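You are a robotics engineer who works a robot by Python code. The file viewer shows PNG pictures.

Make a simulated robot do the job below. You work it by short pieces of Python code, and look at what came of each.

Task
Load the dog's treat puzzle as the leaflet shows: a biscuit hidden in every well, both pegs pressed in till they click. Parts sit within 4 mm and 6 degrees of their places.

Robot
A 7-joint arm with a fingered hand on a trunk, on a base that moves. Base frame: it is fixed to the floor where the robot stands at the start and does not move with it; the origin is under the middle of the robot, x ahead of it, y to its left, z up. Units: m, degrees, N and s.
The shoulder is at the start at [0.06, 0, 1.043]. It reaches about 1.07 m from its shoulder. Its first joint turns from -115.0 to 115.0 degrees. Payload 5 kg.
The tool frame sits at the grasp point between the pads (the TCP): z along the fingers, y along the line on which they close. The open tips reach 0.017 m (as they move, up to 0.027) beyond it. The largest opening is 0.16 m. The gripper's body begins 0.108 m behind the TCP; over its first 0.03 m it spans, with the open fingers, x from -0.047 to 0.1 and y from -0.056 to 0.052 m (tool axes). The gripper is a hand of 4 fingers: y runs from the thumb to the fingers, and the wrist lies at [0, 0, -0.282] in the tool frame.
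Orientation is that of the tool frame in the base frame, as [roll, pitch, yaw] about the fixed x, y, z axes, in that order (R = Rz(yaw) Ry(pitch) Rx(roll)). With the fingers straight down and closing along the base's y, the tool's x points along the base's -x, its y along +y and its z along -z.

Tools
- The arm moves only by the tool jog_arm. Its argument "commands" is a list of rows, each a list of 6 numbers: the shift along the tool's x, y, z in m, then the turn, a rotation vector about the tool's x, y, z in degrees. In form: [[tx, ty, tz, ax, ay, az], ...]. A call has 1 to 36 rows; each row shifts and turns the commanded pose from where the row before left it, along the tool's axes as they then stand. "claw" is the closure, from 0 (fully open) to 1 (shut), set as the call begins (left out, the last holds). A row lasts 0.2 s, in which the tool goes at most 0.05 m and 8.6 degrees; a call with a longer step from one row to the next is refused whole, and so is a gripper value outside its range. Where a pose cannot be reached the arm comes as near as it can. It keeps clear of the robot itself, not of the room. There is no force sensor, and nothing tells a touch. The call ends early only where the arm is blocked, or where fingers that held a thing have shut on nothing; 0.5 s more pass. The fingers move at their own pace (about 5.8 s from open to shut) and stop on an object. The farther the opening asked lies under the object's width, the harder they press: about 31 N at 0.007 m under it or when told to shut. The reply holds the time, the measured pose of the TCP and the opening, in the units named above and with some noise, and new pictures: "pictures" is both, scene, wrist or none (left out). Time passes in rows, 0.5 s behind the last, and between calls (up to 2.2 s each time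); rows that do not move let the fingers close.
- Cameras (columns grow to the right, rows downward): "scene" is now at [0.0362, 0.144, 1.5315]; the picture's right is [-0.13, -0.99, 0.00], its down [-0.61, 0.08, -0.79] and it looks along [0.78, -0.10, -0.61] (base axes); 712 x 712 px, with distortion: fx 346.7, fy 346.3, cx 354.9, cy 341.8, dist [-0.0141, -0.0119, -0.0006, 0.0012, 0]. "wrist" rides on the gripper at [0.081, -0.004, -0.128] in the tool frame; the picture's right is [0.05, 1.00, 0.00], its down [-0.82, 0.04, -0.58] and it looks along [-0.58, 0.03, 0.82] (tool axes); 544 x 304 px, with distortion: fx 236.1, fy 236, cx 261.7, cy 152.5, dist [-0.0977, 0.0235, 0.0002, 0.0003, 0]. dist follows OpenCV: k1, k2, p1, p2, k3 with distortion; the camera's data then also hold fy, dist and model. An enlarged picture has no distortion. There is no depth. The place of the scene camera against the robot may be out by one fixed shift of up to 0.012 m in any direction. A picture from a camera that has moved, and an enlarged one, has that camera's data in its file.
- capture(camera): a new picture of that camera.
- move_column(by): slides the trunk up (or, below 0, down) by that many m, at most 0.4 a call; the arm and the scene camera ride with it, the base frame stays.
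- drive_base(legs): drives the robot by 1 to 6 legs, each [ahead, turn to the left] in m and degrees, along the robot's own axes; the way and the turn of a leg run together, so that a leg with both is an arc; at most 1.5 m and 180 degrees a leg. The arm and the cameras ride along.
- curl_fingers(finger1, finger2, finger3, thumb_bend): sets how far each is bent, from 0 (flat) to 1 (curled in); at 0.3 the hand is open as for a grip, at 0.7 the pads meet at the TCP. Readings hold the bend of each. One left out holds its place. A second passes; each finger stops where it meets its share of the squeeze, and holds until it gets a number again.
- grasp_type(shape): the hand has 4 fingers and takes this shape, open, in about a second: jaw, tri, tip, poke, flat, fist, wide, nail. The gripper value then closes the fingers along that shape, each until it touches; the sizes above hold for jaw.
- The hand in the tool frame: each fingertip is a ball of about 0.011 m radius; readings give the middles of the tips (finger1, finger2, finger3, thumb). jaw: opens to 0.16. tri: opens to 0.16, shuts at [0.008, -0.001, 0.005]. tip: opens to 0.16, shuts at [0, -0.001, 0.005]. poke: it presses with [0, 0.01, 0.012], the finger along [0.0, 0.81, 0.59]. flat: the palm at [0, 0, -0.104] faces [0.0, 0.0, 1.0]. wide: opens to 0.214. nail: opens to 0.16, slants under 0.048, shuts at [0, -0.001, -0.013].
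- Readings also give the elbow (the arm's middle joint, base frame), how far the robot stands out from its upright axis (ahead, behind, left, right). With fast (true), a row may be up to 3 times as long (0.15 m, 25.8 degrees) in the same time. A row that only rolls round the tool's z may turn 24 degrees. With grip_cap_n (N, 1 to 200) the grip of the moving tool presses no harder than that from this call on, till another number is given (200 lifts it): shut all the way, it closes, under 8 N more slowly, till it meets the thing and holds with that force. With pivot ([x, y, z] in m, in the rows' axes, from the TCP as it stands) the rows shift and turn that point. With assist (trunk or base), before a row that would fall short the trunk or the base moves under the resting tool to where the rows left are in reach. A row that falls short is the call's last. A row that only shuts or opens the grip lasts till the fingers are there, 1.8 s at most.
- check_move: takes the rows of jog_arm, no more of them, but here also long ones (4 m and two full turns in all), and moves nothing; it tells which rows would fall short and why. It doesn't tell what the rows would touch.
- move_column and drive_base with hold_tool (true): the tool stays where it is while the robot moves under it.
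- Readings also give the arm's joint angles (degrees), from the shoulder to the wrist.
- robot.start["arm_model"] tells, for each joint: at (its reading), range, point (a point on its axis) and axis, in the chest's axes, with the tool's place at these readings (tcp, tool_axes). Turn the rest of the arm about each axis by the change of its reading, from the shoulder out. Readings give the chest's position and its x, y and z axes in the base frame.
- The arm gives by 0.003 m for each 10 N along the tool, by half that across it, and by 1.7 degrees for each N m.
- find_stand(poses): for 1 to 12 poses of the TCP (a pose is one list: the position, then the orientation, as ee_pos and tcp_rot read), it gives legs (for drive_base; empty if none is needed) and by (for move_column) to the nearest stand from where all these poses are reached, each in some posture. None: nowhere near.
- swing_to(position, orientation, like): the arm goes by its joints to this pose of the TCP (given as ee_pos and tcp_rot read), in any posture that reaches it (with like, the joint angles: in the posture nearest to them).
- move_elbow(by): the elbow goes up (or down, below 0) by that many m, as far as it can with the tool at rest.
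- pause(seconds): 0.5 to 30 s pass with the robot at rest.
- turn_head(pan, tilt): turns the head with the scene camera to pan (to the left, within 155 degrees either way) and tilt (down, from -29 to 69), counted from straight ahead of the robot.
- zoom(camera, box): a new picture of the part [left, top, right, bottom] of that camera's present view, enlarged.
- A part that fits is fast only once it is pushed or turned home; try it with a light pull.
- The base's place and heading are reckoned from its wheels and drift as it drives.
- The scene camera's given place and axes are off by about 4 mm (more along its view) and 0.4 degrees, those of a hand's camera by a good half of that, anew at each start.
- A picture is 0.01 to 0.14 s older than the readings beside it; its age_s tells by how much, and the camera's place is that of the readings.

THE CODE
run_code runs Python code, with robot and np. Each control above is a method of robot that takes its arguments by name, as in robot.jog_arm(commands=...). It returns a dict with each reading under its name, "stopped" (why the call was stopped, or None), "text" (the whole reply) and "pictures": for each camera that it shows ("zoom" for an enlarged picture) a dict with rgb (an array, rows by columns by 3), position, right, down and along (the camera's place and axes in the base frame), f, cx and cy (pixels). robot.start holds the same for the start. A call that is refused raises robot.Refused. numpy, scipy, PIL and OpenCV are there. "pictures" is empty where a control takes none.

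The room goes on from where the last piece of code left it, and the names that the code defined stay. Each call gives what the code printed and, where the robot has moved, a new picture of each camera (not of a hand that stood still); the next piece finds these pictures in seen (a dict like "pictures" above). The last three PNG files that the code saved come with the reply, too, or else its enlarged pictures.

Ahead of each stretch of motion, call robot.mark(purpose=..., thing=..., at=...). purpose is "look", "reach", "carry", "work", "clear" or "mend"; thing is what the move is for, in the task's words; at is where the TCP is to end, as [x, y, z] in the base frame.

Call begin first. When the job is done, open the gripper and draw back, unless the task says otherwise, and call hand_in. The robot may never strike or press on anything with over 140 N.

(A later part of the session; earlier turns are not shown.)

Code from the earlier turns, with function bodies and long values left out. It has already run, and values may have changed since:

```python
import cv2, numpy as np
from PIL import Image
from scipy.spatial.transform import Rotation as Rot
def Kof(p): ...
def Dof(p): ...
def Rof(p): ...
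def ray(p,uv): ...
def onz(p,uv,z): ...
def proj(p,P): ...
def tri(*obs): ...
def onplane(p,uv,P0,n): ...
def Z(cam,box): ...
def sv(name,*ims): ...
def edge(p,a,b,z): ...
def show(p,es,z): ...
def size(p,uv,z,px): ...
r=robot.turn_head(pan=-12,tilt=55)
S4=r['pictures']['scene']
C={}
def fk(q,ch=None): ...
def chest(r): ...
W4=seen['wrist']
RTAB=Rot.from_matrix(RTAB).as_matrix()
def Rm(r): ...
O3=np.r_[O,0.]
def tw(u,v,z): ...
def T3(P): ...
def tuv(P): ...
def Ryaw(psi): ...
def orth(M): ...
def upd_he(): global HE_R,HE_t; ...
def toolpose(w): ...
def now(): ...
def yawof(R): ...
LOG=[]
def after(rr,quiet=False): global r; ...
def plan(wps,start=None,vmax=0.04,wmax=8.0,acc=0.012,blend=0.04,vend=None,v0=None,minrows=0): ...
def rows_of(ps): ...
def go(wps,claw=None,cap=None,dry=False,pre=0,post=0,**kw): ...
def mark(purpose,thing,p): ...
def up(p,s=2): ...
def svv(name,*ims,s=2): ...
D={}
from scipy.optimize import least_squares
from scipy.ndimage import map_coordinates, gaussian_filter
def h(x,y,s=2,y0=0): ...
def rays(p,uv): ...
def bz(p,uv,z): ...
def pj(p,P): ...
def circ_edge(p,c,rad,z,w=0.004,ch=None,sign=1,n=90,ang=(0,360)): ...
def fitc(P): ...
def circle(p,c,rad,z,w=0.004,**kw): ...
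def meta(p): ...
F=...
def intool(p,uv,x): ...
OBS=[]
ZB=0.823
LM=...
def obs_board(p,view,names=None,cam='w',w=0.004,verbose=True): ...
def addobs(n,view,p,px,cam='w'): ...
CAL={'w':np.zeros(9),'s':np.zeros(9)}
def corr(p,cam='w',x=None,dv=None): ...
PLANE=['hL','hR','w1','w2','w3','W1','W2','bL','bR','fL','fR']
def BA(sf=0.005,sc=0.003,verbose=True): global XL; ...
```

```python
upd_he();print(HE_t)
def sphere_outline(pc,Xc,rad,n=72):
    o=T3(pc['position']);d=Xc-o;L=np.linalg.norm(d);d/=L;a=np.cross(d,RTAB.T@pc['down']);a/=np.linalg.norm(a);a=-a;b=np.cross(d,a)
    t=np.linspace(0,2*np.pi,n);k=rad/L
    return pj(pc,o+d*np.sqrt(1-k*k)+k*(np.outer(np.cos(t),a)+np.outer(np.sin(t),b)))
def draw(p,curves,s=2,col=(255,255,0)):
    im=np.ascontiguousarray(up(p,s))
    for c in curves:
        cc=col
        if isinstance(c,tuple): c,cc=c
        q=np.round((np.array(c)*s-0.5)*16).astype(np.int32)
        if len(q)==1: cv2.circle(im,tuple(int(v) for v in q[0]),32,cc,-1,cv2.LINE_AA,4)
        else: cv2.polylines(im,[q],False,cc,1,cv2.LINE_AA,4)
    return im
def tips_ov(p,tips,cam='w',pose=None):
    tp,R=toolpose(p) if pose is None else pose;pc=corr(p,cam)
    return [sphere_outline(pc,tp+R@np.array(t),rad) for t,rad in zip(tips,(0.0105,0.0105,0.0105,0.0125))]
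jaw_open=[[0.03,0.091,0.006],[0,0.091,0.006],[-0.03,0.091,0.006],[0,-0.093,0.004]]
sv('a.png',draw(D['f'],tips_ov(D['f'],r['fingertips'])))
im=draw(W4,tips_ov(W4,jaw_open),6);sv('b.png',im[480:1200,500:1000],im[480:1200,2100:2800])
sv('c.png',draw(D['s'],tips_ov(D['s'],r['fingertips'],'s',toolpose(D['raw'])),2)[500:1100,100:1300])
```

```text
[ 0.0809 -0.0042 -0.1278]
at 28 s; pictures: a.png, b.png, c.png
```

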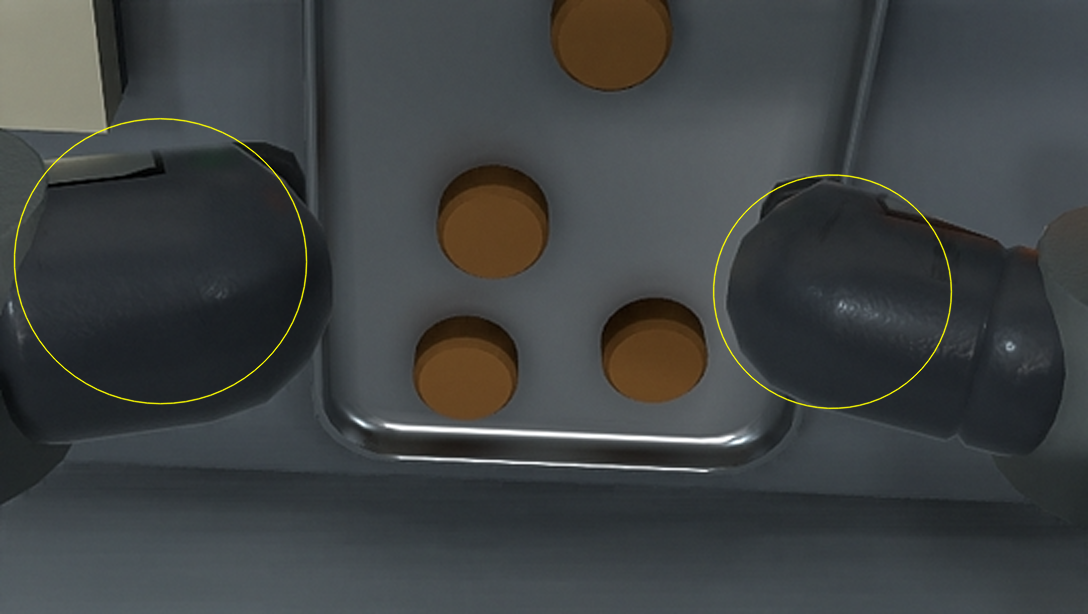

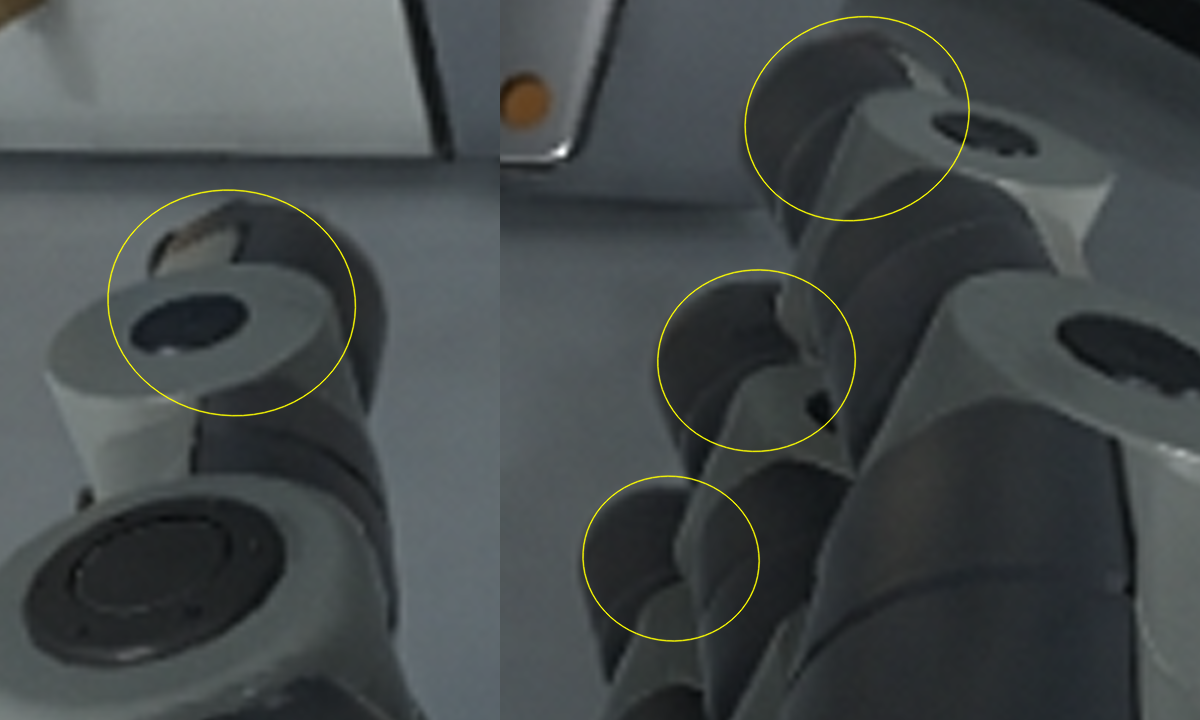

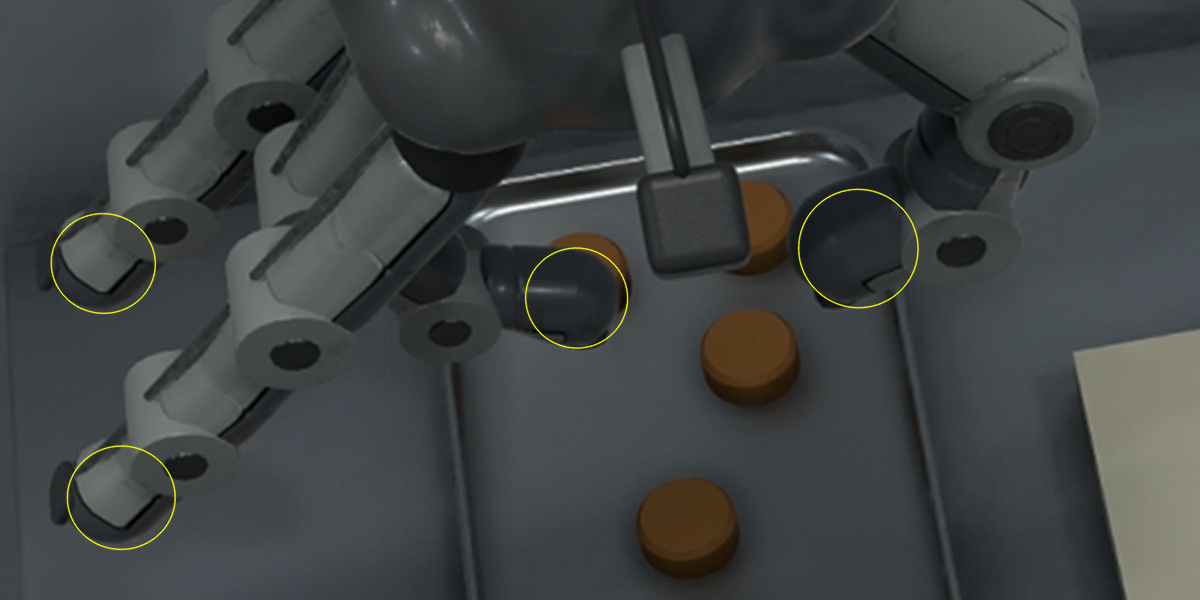

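```python
import inspect
PRI=np.array([-0.0017,-0.0005,-0.0025,0,0,0,0,0,0]);PSD=np.array([.0007,.001,.0015,.2,.2,.2,.005,.003,.003])
def BA(verbose=True):
    global XL
    names=sorted({o[0] for o in OBS});views=sorted({o[1] for o in OBS if o[2]=='w'})
    X0=[]
    for n in names:
        o=[o for o in OBS if o[0]==n][0];X0.append(XL[n] if n in XL else bz(o[3],o[4],ZB)[0])
    N=len(names);x0=np.r_[CAL['w'],CAL['s'],np.ravel(X0),np.zeros(3*len(views))]
    ni=np.array([names.index(o[0]) for o in OBS]);vi=np.array([views.index(o[1]) if o[2]=='w' else -1 for o in OBS]);ci=np.array([0 if o[2]=='w' else 1 for o in OBS])
    Rs=np.array([RTAB.T@orth(Rof(o[3])) for o in OBS]);Ps=np.array([T3(o[3]['position']) for o in OBS])
    xn=np.array([[(o[4][0]-o[3]['cx'])/o[3]['f'],(o[4][1]-o[3]['cy'])/o[3]['f']] for o in OBS]);sg=np.array([0.0005 if o[0] in LM else 0.001 for o in OBS])*np.where(ci==0,1,0.5)
    pi=[i for i,n in enumerate(names) if n in PLANE]
    def f(x):
        c=x[:18].reshape(2,9);X=x[18:18+3*N].reshape(N,3);dv=np.vstack([x[18+3*N:].reshape(-1,3),np.zeros(3)])
        Q=np.einsum('nij,ni->nj',Rs,X[ni]-Ps-dv[vi])-c[ci,:3];Rc=Rot.from_rotvec(c[:,3:6],degrees=True).as_matrix()[ci];Q=np.einsum('nij,ni->nj',Rc,Q)
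        e=(Q[:,:2]/Q[:,2:]*(1+c[ci,6:7])+c[ci,7:9]-xn)/sg[:,None]
        return np.r_[e.ravel(),(c[0]-PRI)/PSD,c[1]/[.008,.008,.009,.35,.35,.35,.005,.003,.003],dv[:-1].ravel()/0.0002,(X[pi,2]-X[pi,2].mean())/0.00005]
    s=least_squares(f,x0,x_scale='jac');x=s.x;sd=np.sqrt(np.diag(np.linalg.pinv(s.jac.T@s.jac)))
    CAL['w']=x[:9];CAL['s']=x[9:18];XL={n:x[18+3*i:21+3*i] for i,n in enumerate(names)}
    print('chi2',2*s.cost,'dof',len(s.fun)-len(x));print('w',x[:9],'\nsd',sd[:9])
    if verbose:
        for i,n in enumerate(names): print(n,XL[n],sd[18+3*i:21+3*i])
    return s
def upd_lm():
    global ZB
    ZB=float(np.mean([XL[n][2] for n in LM]))
    for n in LM: LM[n]=(XL[n][0],XL[n][1],{'h':0.0054,'w':0.0178,'W':0.0266}[n[0]])
s=BA();upd_lm()
def vert(p,uv,xy):
    o,d=rays(p,uv);d=d[0];t=((np.array(xy[:2])-o[:2])@d[:2])/(d[:2]@d[:2]);return o+t*d
print('board bottom',vert(corr(D['b']),h(979,560),XL['bL']),vert(corr(D['f']),h(128,81),XL['bL']),vert(corr(D['f']),h(123,92),XL['bL']))
for n,p,uv in(('b3',D['f'],h(493,165)),('b5',D['f'],h(467,316)),('b4',D['f'],h(655,297))):
    print(n,'bottom',vert(corr(p),uv,XL[n][:2]-[0,0.013]))
# tray rim: near and far edges in two views
def line3(p,a,b,q,c):
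    o,d=rays(p,[a,b]);n=np.cross(d[0],d[1]);o2,d2=rays(q,c);return o2+d2*(((o-o2)@n)/(d2@n))[:,None]
print('rim R',line3(corr(C['wt']),h(397,820,2,614),h(334,1150,2,614),corr(D['t']),[h(208,850,2,614),h(213,1150,2,614)]))
print('rim L',line3(corr(C['wt']),h(686,830,2,614),h(588,1150,2,614),corr(D['t']),[h(810,880,2,614),h(756,1150,2,614)]))
def ring(c,rad,z,n=48): t=np.linspace(0,2*np.pi,n);return np.c_[c[0]+rad*np.cos(t),c[1]+rad*np.sin(t),np.full(n,z)]
def ovb(p,cam='w',z0=0.806,z1=0.8165): return draw(p,[pj(corr(p,cam),ring(XL[n],0.013,z)) for n in('b1','b2','b3','b4','b5') for z in(z0,z1)])
sv('a.png',ovb(D['f']));sv('b.png',ovb(C['st'],'s')[200:1100,300:1050])
print('cone2',bz(corr(D['c']),h(753,733,2,614),0.868),bz(corr(D['c']),h(777,708,2,614),0.808))
print('leaf',bz(corr(C['st'],'s'),(162,561),1.066),bz(corr(S4,'s'),(298,473),0.804),bz(corr(C['sb'],'s'),(710,366),1.066))
```

```text
chi2 13.569616117101544 dof 53
w [-0.0017 -0.0005 -0.0026 -0.2079 -0.1109  0.1731 -0.     -0.0004 -0.0025] 
sd [0.0007 0.001  0.0015 0.1173 0.1168 0.1337 0.003  0.0025 0.0026]
W1 [0.4154 0.454  0.8254] [0.0014 0.0017 0.0016]
W2 [0.5371 0.4523 0.8254] [0.0016 0.0019 0.0016]
b1 [0.2203 0.4218 0.8184] [0.001  0.0015 0.0021]
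b2 [0.2096 0.4725 0.8183] [0.0011 0.0016 0.0022]
b3 [0.2323 0.5218 0.8177] [0.0012 0.0017 0.0022]
b4 [0.1932 0.5563 0.8178] [0.0013 0.0018 0.0022]
b5 [0.2374 0.5634 0.8176] [0.0013 0.0018 0.0022]
bL [0.3121 0.4953 0.8254] [0.0013 0.0016 0.0016]
bR [0.6414 0.4907 0.8254] [0.0019 0.0022 0.0016]
hL [0.3693 0.3648 0.8254] [0.0011 0.0015 0.0016]
hR [0.5809 0.3619 0.8254] [0.0015 0.0019 0.0016]
w1 [0.4142 0.3641 0.8254] [0.0012 0.0016 0.0016]
w2 [0.4751 0.3633 0.8254] [0.0013 0.0017 0.0016]
w3 [0.536  0.3625 0.8254] [0.0014 0.0018 0.0016]
board bottom [0.3123 0.4952 0.8038] [0.3125 0.4951 0.8033] [0.3125 0.4951 0.8084]
b3 bottom [0.2326 0.5088 0.8106]
b5 bottom [0.2375 0.5504 0.8102]
b4 bottom [0.1938 0.5434 0.8099]
rim R [[0.2704 0.4266 0.8112]
 [0.2714 0.4902 0.8147]]
rim L [[0.1522 0.4287 0.8084]
 [0.1532 0.4882 0.8096]]
cone2 [[0.2611 0.3477 0.868 ]] [[0.2635 0.348  0.808 ]]
leaf [[0.166 0.238 1.066]] [[0.1601 0.0899 0.804 ]] [[0.554  0.2273 1.066 ]]
at 28 s; pictures: a.png, b.png
```

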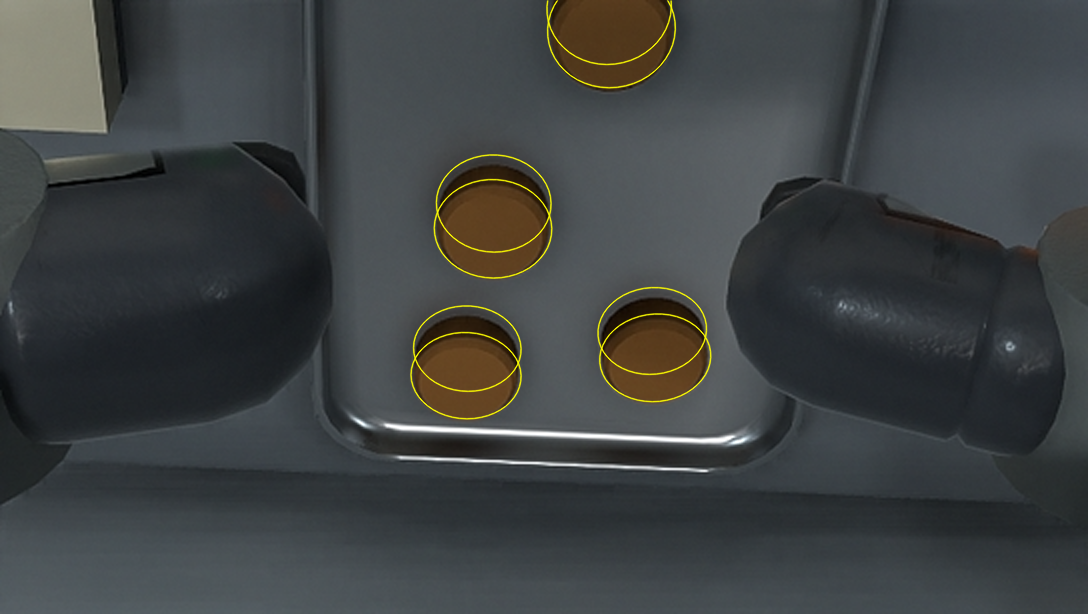

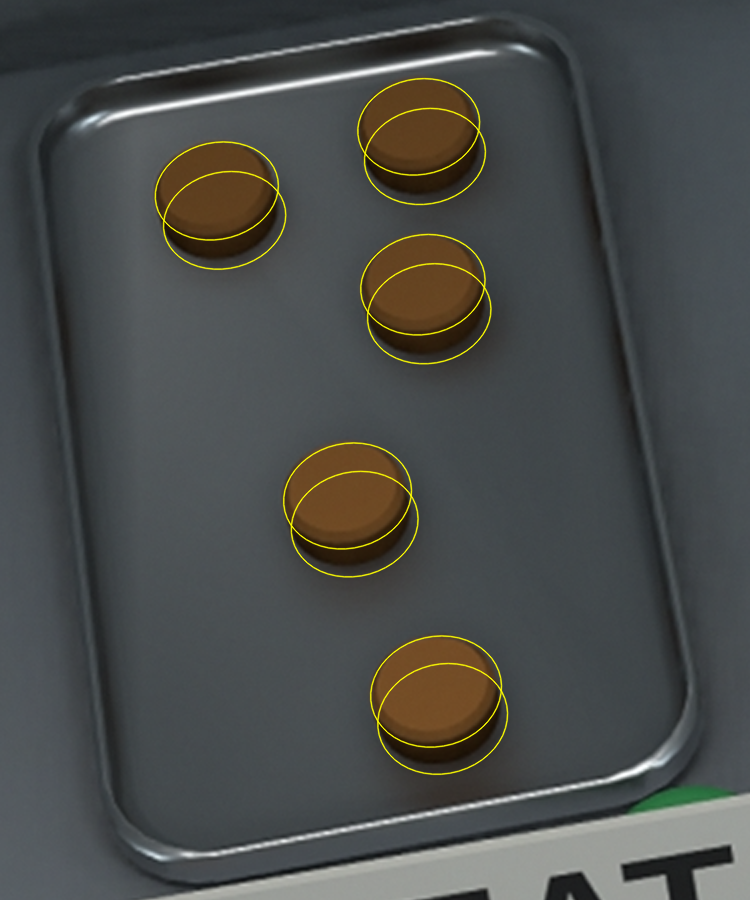

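```python
mark('reach','biscuit',[0.219,0.4218,0.806])
go([([0.219,0.4218,0.828],-0.7)])
E={};E['f']=Z('wrist',[180,90,340,180]);E['t']=Z('wrist',[170,170,370,282]);E['b']=Z('wrist',[0,0,160,90]);E['s']=Z('scene',[250,310,340,400])
pc=corr(E['f'])
sv('a.png',np.vstack([draw(E['f'],[pj(pc,ring(XL['b1'],0.0125,z)) for z in(0.8085,0.8165)]+tips_ov(E['f'],r['fingertips'])),up(E['t'])]));sv('b.png',E['s'])
print(r['fingertips'])
```

```text
t 30.2 p [0.2191 0.4209 0.8275] yaw/tilt [-0.61  0.21  0.26] open 0.0366 q [-13.6, 62.9, 7.3, 89.1, -21.7, 33.1, -71.1] chest 1.2932 stopped None ["joints allow a turn about the tool's z of: [310.0, -120.0]"]
[[0.0303, 0.1238, -0.0139], [-0.0005, 0.028, -0.0126], [-0.0305, 0.1241, -0.0145], [0.0007, -0.0316, -0.0137]]
at 30 s; pictures: scene, wrist, a.png, b.png
```

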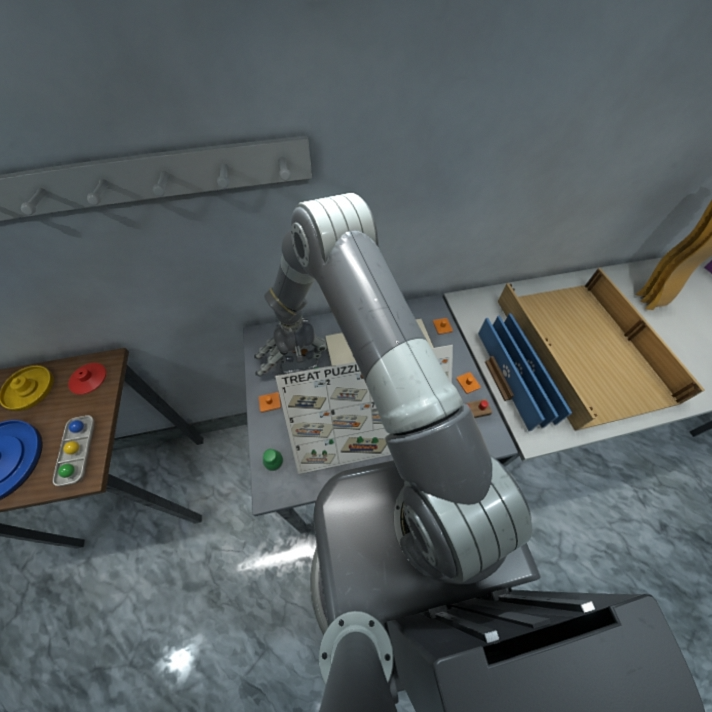

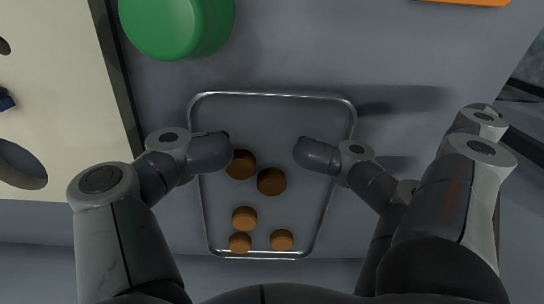

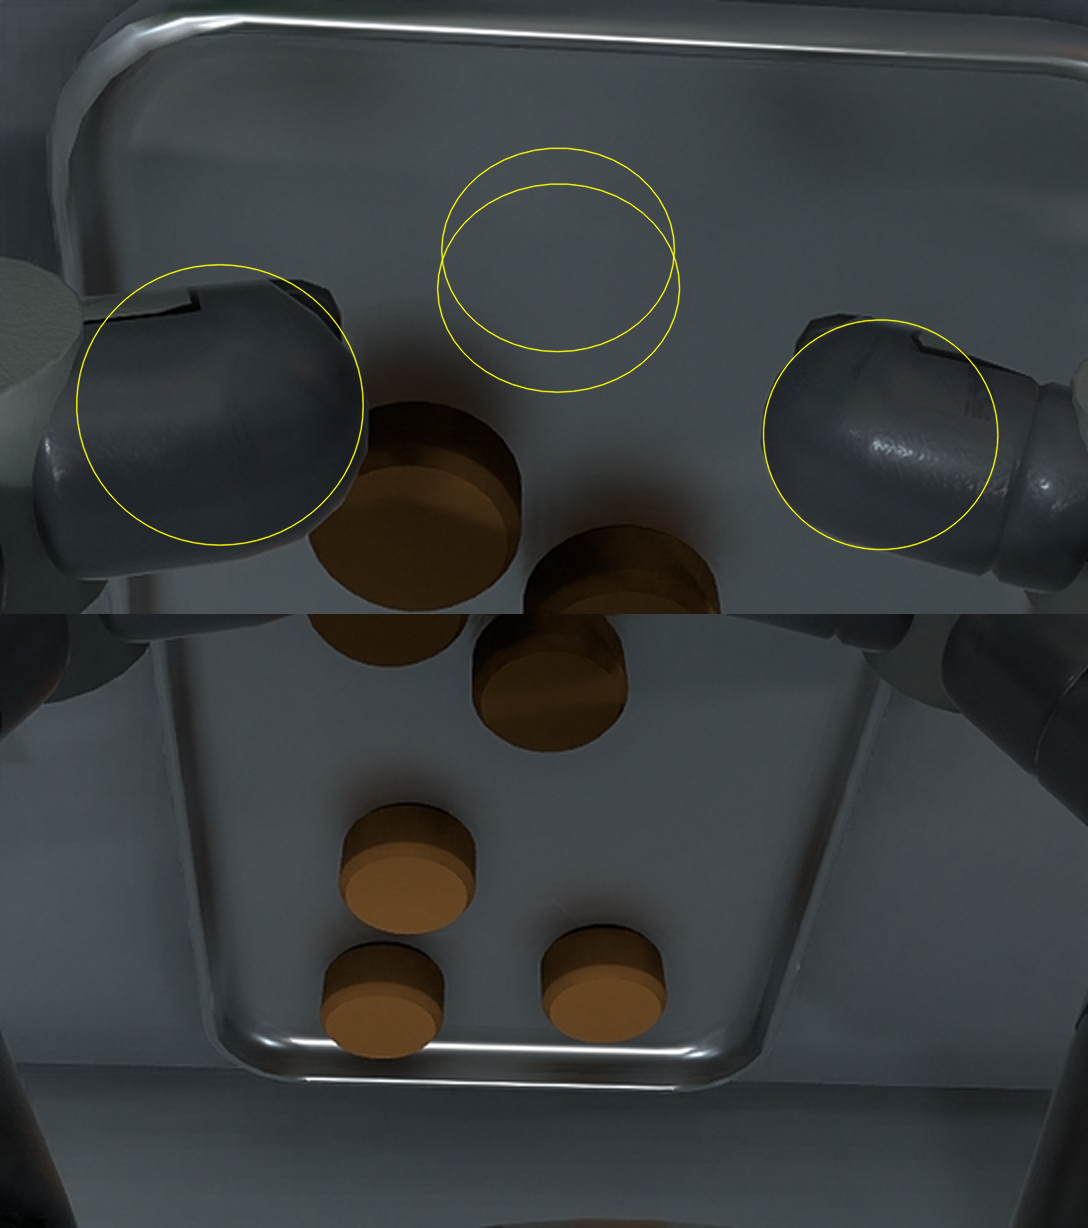

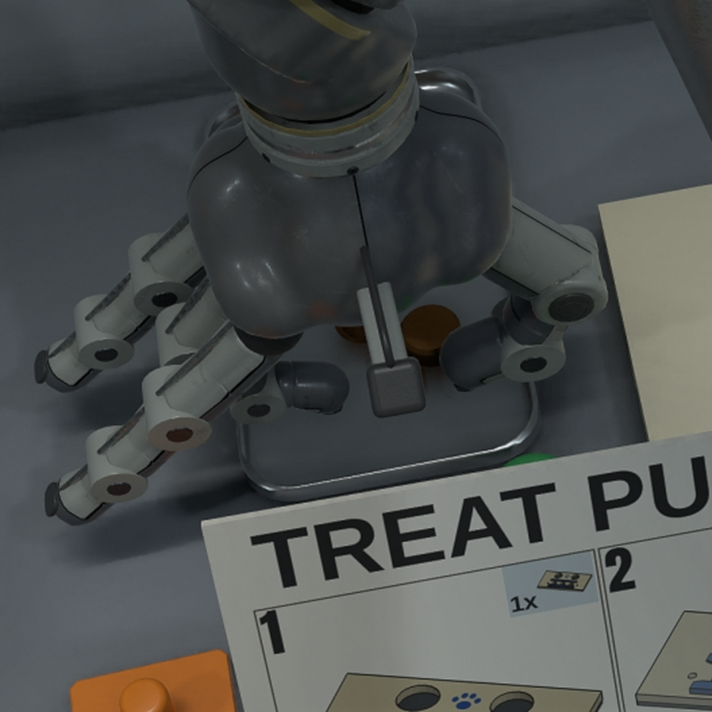

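```python
for n,p,uv in[('b1',E['f'],h(409,538)),('b2',E['t'],h(549,700,2,614)),('b3',E['t'],h(407,897,2,614)),('b4',E['t'],h(604,1011,2,614)),('b5',E['t'],h(381,1027,2,614))]:
    print(n,bz(corr(p),uv,0.818),XL[n])
    if n in('b2','b3','b4','b5'):
        o=[(corr(a[3]),a[4]) for a in OBS if a[0]==n and a[2]=='w']+[(corr(p),uv)];X,e=tri(*o);print('   ',T3(X),np.round(e,4))
E['r']=Z('scene',[440,350,530,440]);E['sl2']=Z('scene',[413,296,473,356]);E['c']=Z('wrist',[100,0,260,90]);E['l']=Z('scene',[235,380,335,480])
sv('a.png',np.vstack([up(E['b']),up(E['c'])]));sv('b.png',E['r'],E['sl2'])
```

```text
b1 [[0.2361 0.4542 0.818 ]] [0.2203 0.4218 0.8184]
b2 [[0.2106 0.4717 0.818 ]] [0.2096 0.4725 0.8183]
    [0.2099 0.4724 0.8178] [0.0003 0.0006 0.0007]
b3 [[0.2329 0.5211 0.818 ]] [0.2323 0.5218 0.8177]
    [0.2325 0.5216 0.8178] [0.0001 0.0005 0.0004]
b4 [[0.1944 0.5553 0.818 ]] [0.1932 0.5563 0.8178]
    [0.1937 0.5561 0.8178] [0.0002 0.0005 0.0007]
b5 [[0.2382 0.5622 0.818 ]] [0.2374 0.5634 0.8176]
    [0.2377 0.5632 0.8176] [0.0001 0.0005 0.0006]
at 30 s; pictures: a.png, b.png
```

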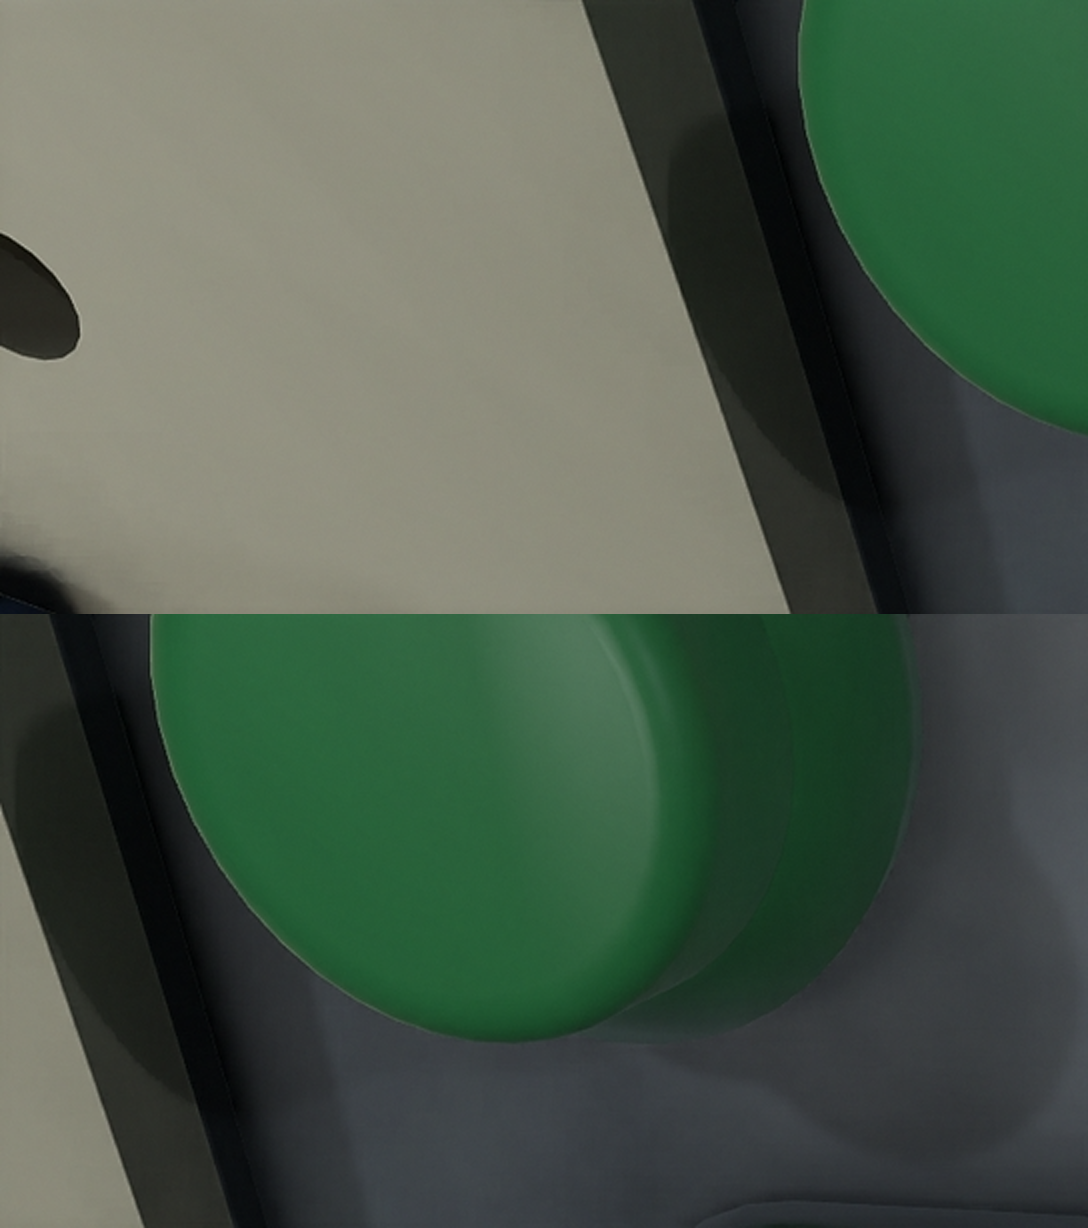

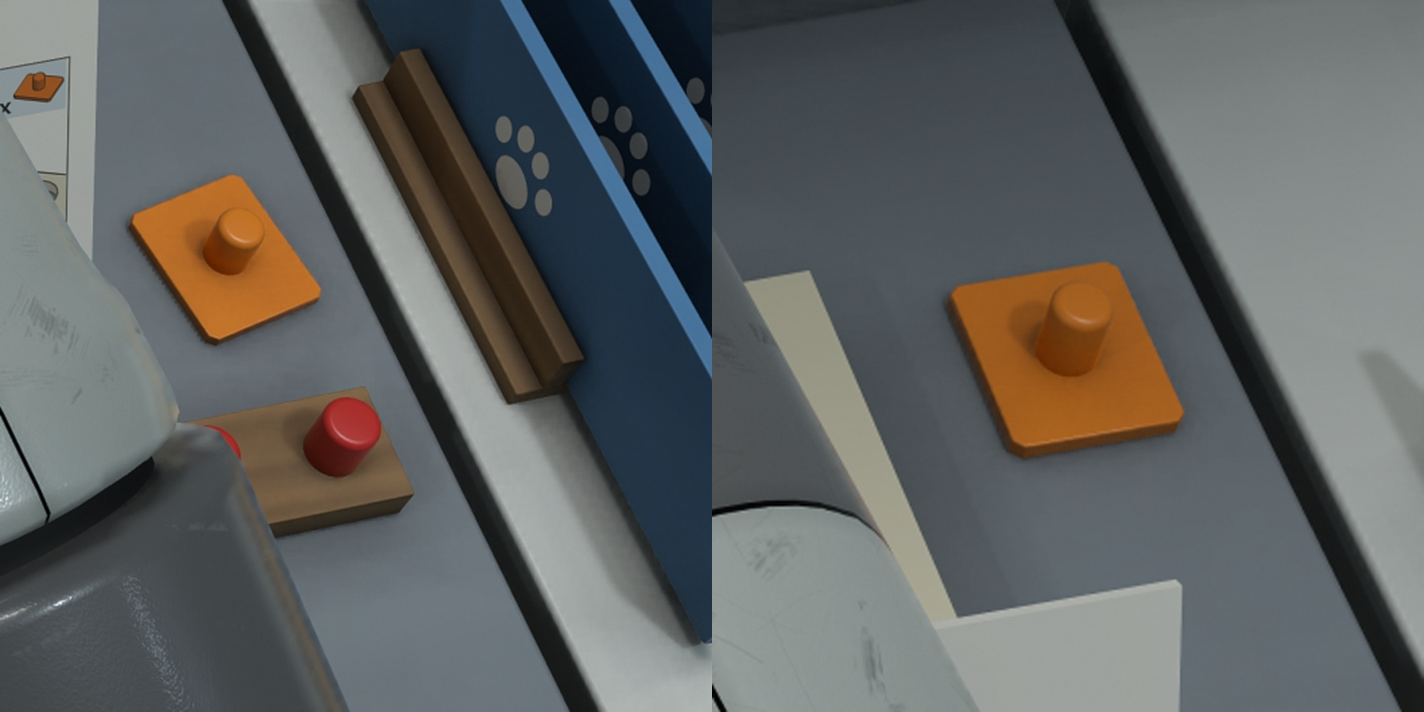

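```python
OBS=[o for o in OBS]
for n,p,uv in[('b2',E['t'],h(549,700,2,614)),('b3',E['t'],h(407,897,2,614)),('b4',E['t'],h(604,1011,2,614)),('b5',E['t'],h(381,1027,2,614))]: addobs(n,'E',p,uv)
def tcp_for(P,R,off): 
    R=Ryaw(R) if np.isscalar(R) else R
    return np.array(P,float)-R@np.array(off,float)
g=tcp_for([0.2357,0.4548,0.8058],50,[0,-0.0012,0])
mark('reach','biscuit',g)
go([(g+[0,0,0.022],50),(g,50)],blend=0.005,vend=(0.005,0.012))
def look_f(extra=(),name='a.png',box=[180,100,340,190]):
    p=Z('wrist',box);pc=corr(p);sv(name,draw(p,[pj(pc,c) for c in extra]+[(c,(0,255,255)) for c in tips_ov(p,r['fingertips'])]));return p
p=look_f([ring([0.2357,0.4548],0.0125,z) for z in(0.8085,0.8165)]);print(r['fingertips'])
```

```text
t 33.3 p [0.235  0.4558 0.8055] yaw/tilt [49.99  0.02  0.12] open 0.0366 q [-5.7, 69.2, 16.0, 80.8, -37.7, 39.2, -116.9] chest 1.293 stopped None ["joints allow a turn about the tool's z of: [360.0, -70.0]"]
[[0.0303, 0.1238, -0.0139], [-0.0005, 0.028, -0.0126], [-0.0305, 0.1241, -0.0145], [0.0007, -0.0316, -0.0137]]
at 33 s; pictures: scene, wrist, a.png
```

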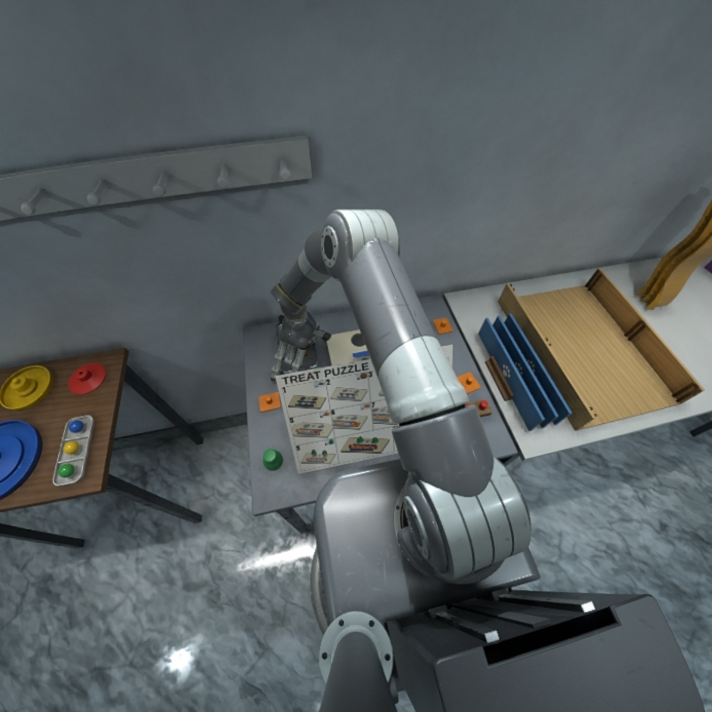

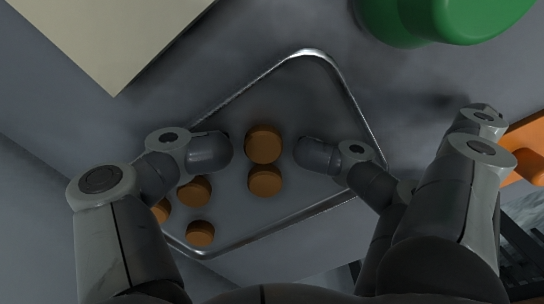

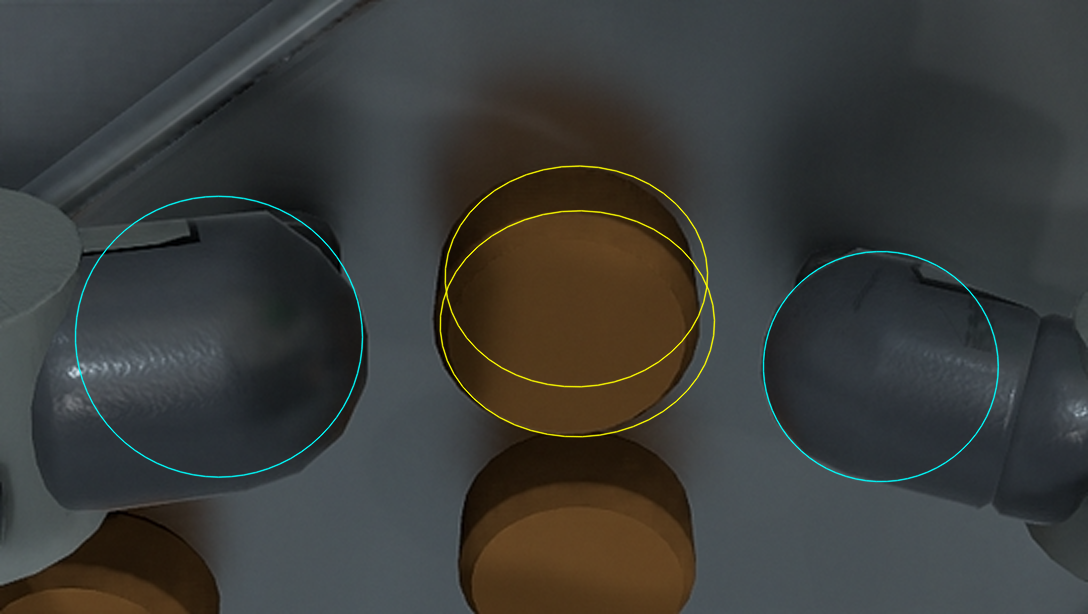

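```python
G={};G['a']=Z('wrist',[60,40,220,130]);G['b']=Z('wrist',[140,160,300,250])
after(robot.jog_arm(commands=[[0,0,0.001,0,0,0]]+[[0]*6]*6,claw=1,grip_cap_n=5));print(r['fingertips'])
p1=look_f()
mark('carry','biscuit',[0.474,0.3633,0.827])
p0,R0=now()
go([(p0+[0,0,0.035],50)],vmax=0.008)
print(r['fingertips']);p2=look_f(name='b.png')
```

```text
t 35.2 p [0.2342 0.4535 0.8054] yaw/tilt [50.05  0.1   0.07] open 0.0173 q [-5.6, 69.4, 16.1, 80.7, -37.7, 39.3, -117.1] chest 1.2931 stopped None ["joints allow a turn about the tool's z of: [360.0, -70.0]"]
[[0.0296, 0.1113, -0.0036], [0.0004, 0.017, -0.0116], [-0.0298, 0.1118, -0.0046], [-0.0003, -0.0236, -0.014]]
t 36.7 p [0.2352 0.4548 0.8408] yaw/tilt [50.    0.    0.16] open 0.0173 q [-5.0, 65.1, 16.8, 83.4, -37.6, 41.1, -117.6] chest 1.293 stopped None ["joints allow a turn about the tool's z of: [360.0, -60.0]"]
[[0.0298, 0.1015, 0.0014], [0.0004, 0.017, -0.0116], [-0.0302, 0.1017, 0.0027], [-0.0003, -0.0236, -0.014]]
at 37 s; pictures: scene, wrist, a.png, b.png
```

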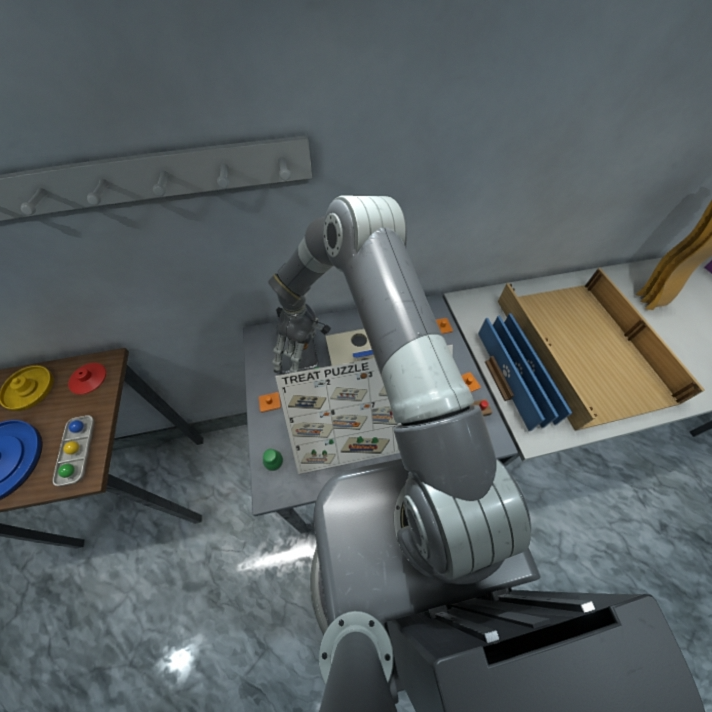

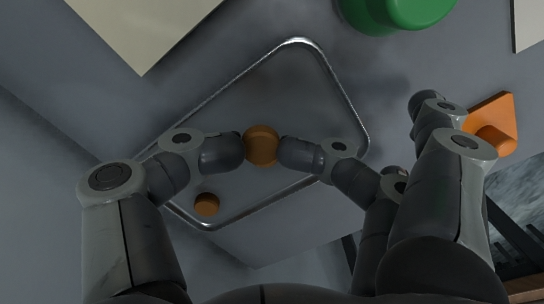

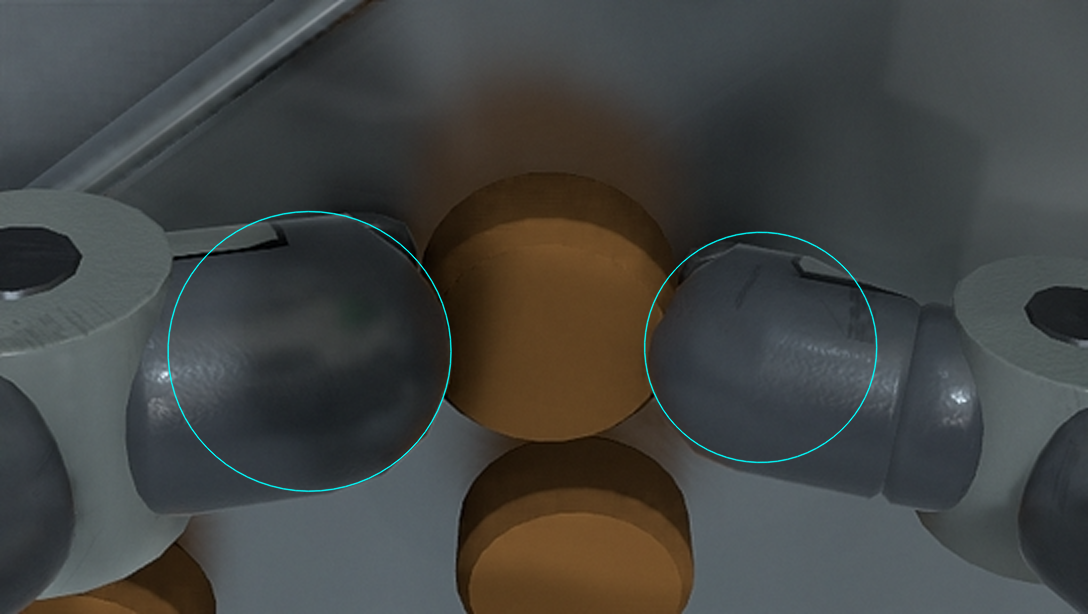

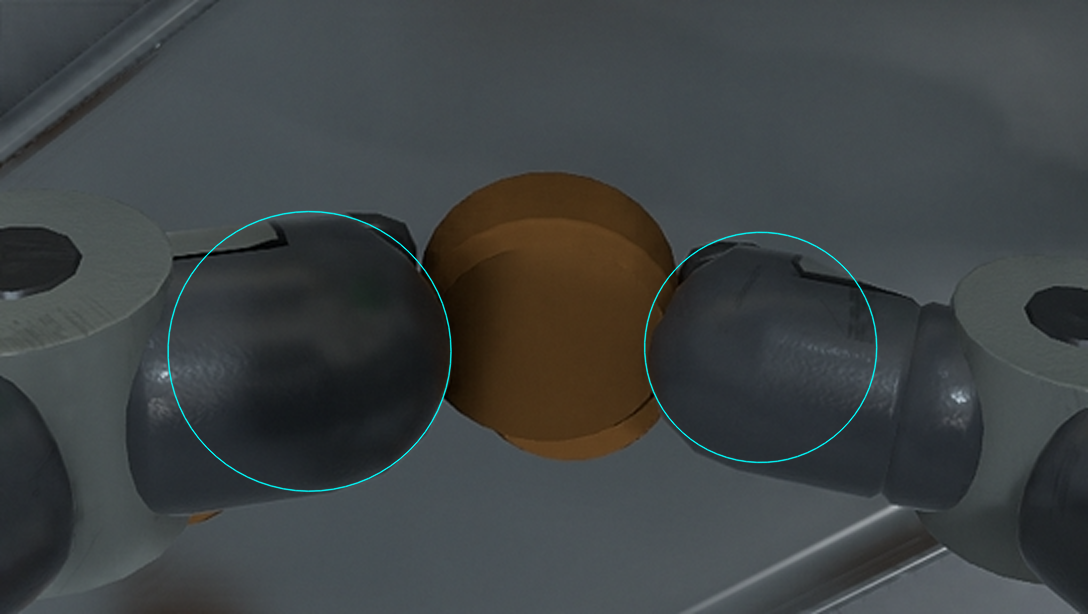

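```python
for rr,p,R in LOG[-3:]: print(rr['t'],rr['bend'],rr['opening'])
print(r['text'])
p=Z('scene',[255,305,345,395]);sv('a.png',p)
print(intool(corr(p2) | {'position':corr(p2)['position']},[h(423,280),h(677,280)],0.0))
```

```text
33.3 [0.01, 0.66, 0.01, 0.51] 0.0366
35.2 [0.13, 0.72, 0.13, 0.55] 0.0173
36.7 [0.22, 0.72, 0.22, 0.55] 0.0173
t: 36.7
ee_pos: [1.0413, 0.1609, 0.8398]
tcp_rot: [-180.0, 0.0, -69.4]
opening: 0.0173
shape: nail
bend: [0.22, 0.72, 0.22, 0.55]
fingertips: [[0.0298, 0.1015, 0.0014], [0.0004, 0.017, -0.0116], [-0.0302, 0.1017, 0.0027], [-0.0003, -0.0236, -0.014]]
joint angles: [-5.0, 65.1, 16.8, 83.4, -37.6, 41.1, -117.6]
elbow: [1.0387, -0.096, 1.4204]
joints allow a turn about the tool's z of: [360.0, -60.0]
trunk travel left (down, up): [-0.902, 0.088]
robot x, y, heading: [0.852, -0.4834, 58.8]
stands out: [0.726, 0.302, 0.345, 0.345]
chest position: [0.8567, -0.4833, 1.293]
chest axes: [[0.5189, 0.8549, -0.0001], [-0.8549, 0.5189, -0.0001], [-0.0001, 0.0001, 1.0]]
head pan, tilt: [-12.0, 55.0]
[[ 0.     -0.0122 -0.002 ]
 [ 0.      0.012  -0.    ]]
at 37 s; pictures: a.png
```

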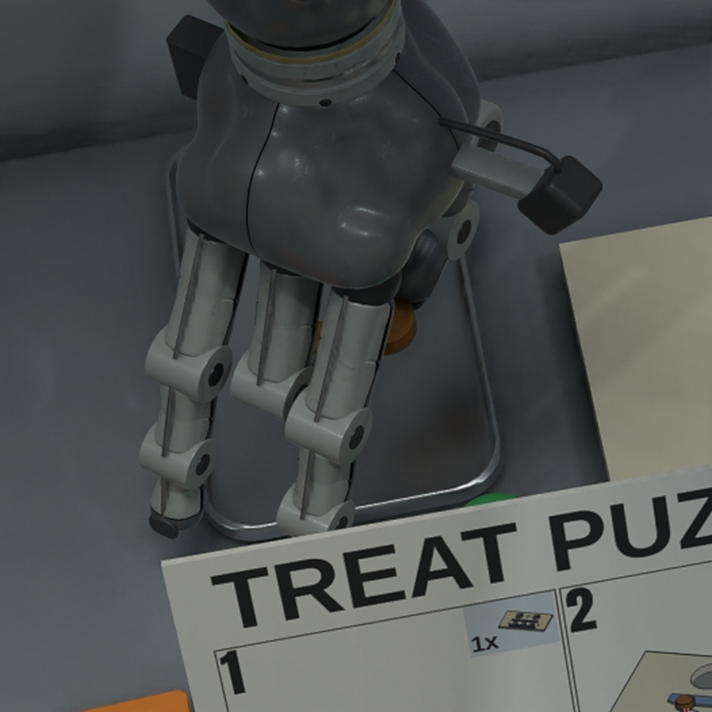

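```python
G['a2']=Z('wrist',[60,20,220,110]);G['b2']=Z('wrist',[140,160,300,250])
def edge_pts(pc,A,Bq,w=0.003,n=40,ch=None,sign=0,t0=0.05,t1=0.95):
    img=pc['rgb'].astype(float);g=img.mean(2) if ch is None else img@np.array(ch,float);g=gaussian_filter(g,0.7)
    A=np.array(A,float);Bq=np.array(Bq,float);d=(Bq-A)/np.linalg.norm(Bq-A);nn=np.array([-d[1],d[0],0]);out=[]
    for t in np.linspace(t0,t1,n):
        uv=pj(pc,A+(Bq-A)*t+np.outer(np.linspace(-w,w,121),nn))
        if uv.min()<2 or uv[:,0].max()>g.shape[1]-2 or uv[:,1].max()>g.shape[0]-2: continue
        v=map_coordinates(g,[uv[:,1]-.5,uv[:,0]-.5],order=3,prefilter=False);dv=np.gradient(v);dv=abs(dv) if sign==0 else sign*dv;k=np.argmax(dv)
        if 0<k<120: out.append(uv[k])
    return np.array(out)
def fitl(e):
    vx,vy,x,y=cv2.fitLine(e.astype(np.float32),cv2.DIST_HUBER,0.5,0.001,0.001).ravel();return np.cross([x,y,1.],[x+vx*100,y+vy*100,1.])
def corner_bL(p):
    pc=corr(p);X=XL['bL'];l1=fitl(edge_pts(pc,X,X+[0.03,-0.0004,0]));l2=fitl(edge_pts(pc,X,X+[-0.0004,-0.03,0]));c=np.cross(l1,l2);return c[:2]/c[2]
c1=corner_bL(G['a']);c2=corner_bL(G['a2']);print(c1,c2,pj(corr(G['a']),XL['bL']),pj(corr(G['a2']),XL['bL']))
def ovb(p,cam='w'): return draw(p,[pj(corr(p,cam),ring(XL[n],0.0102,XL[n][2])) for n in('b2','b3','b4','b5')])
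sv('a.png',np.vstack([draw(G['a'],[[c1]]),draw(G['a2'],[[c2]])]));sv('b.png',np.vstack([ovb(G['b']),ovb(G['b2'])]))
```

```text
[199.2602 201.1442] [291.324  201.0593] [[194.6752 206.7407]] [[289.0827 205.2482]]
at 37 s; pictures: a.png, b.png
```

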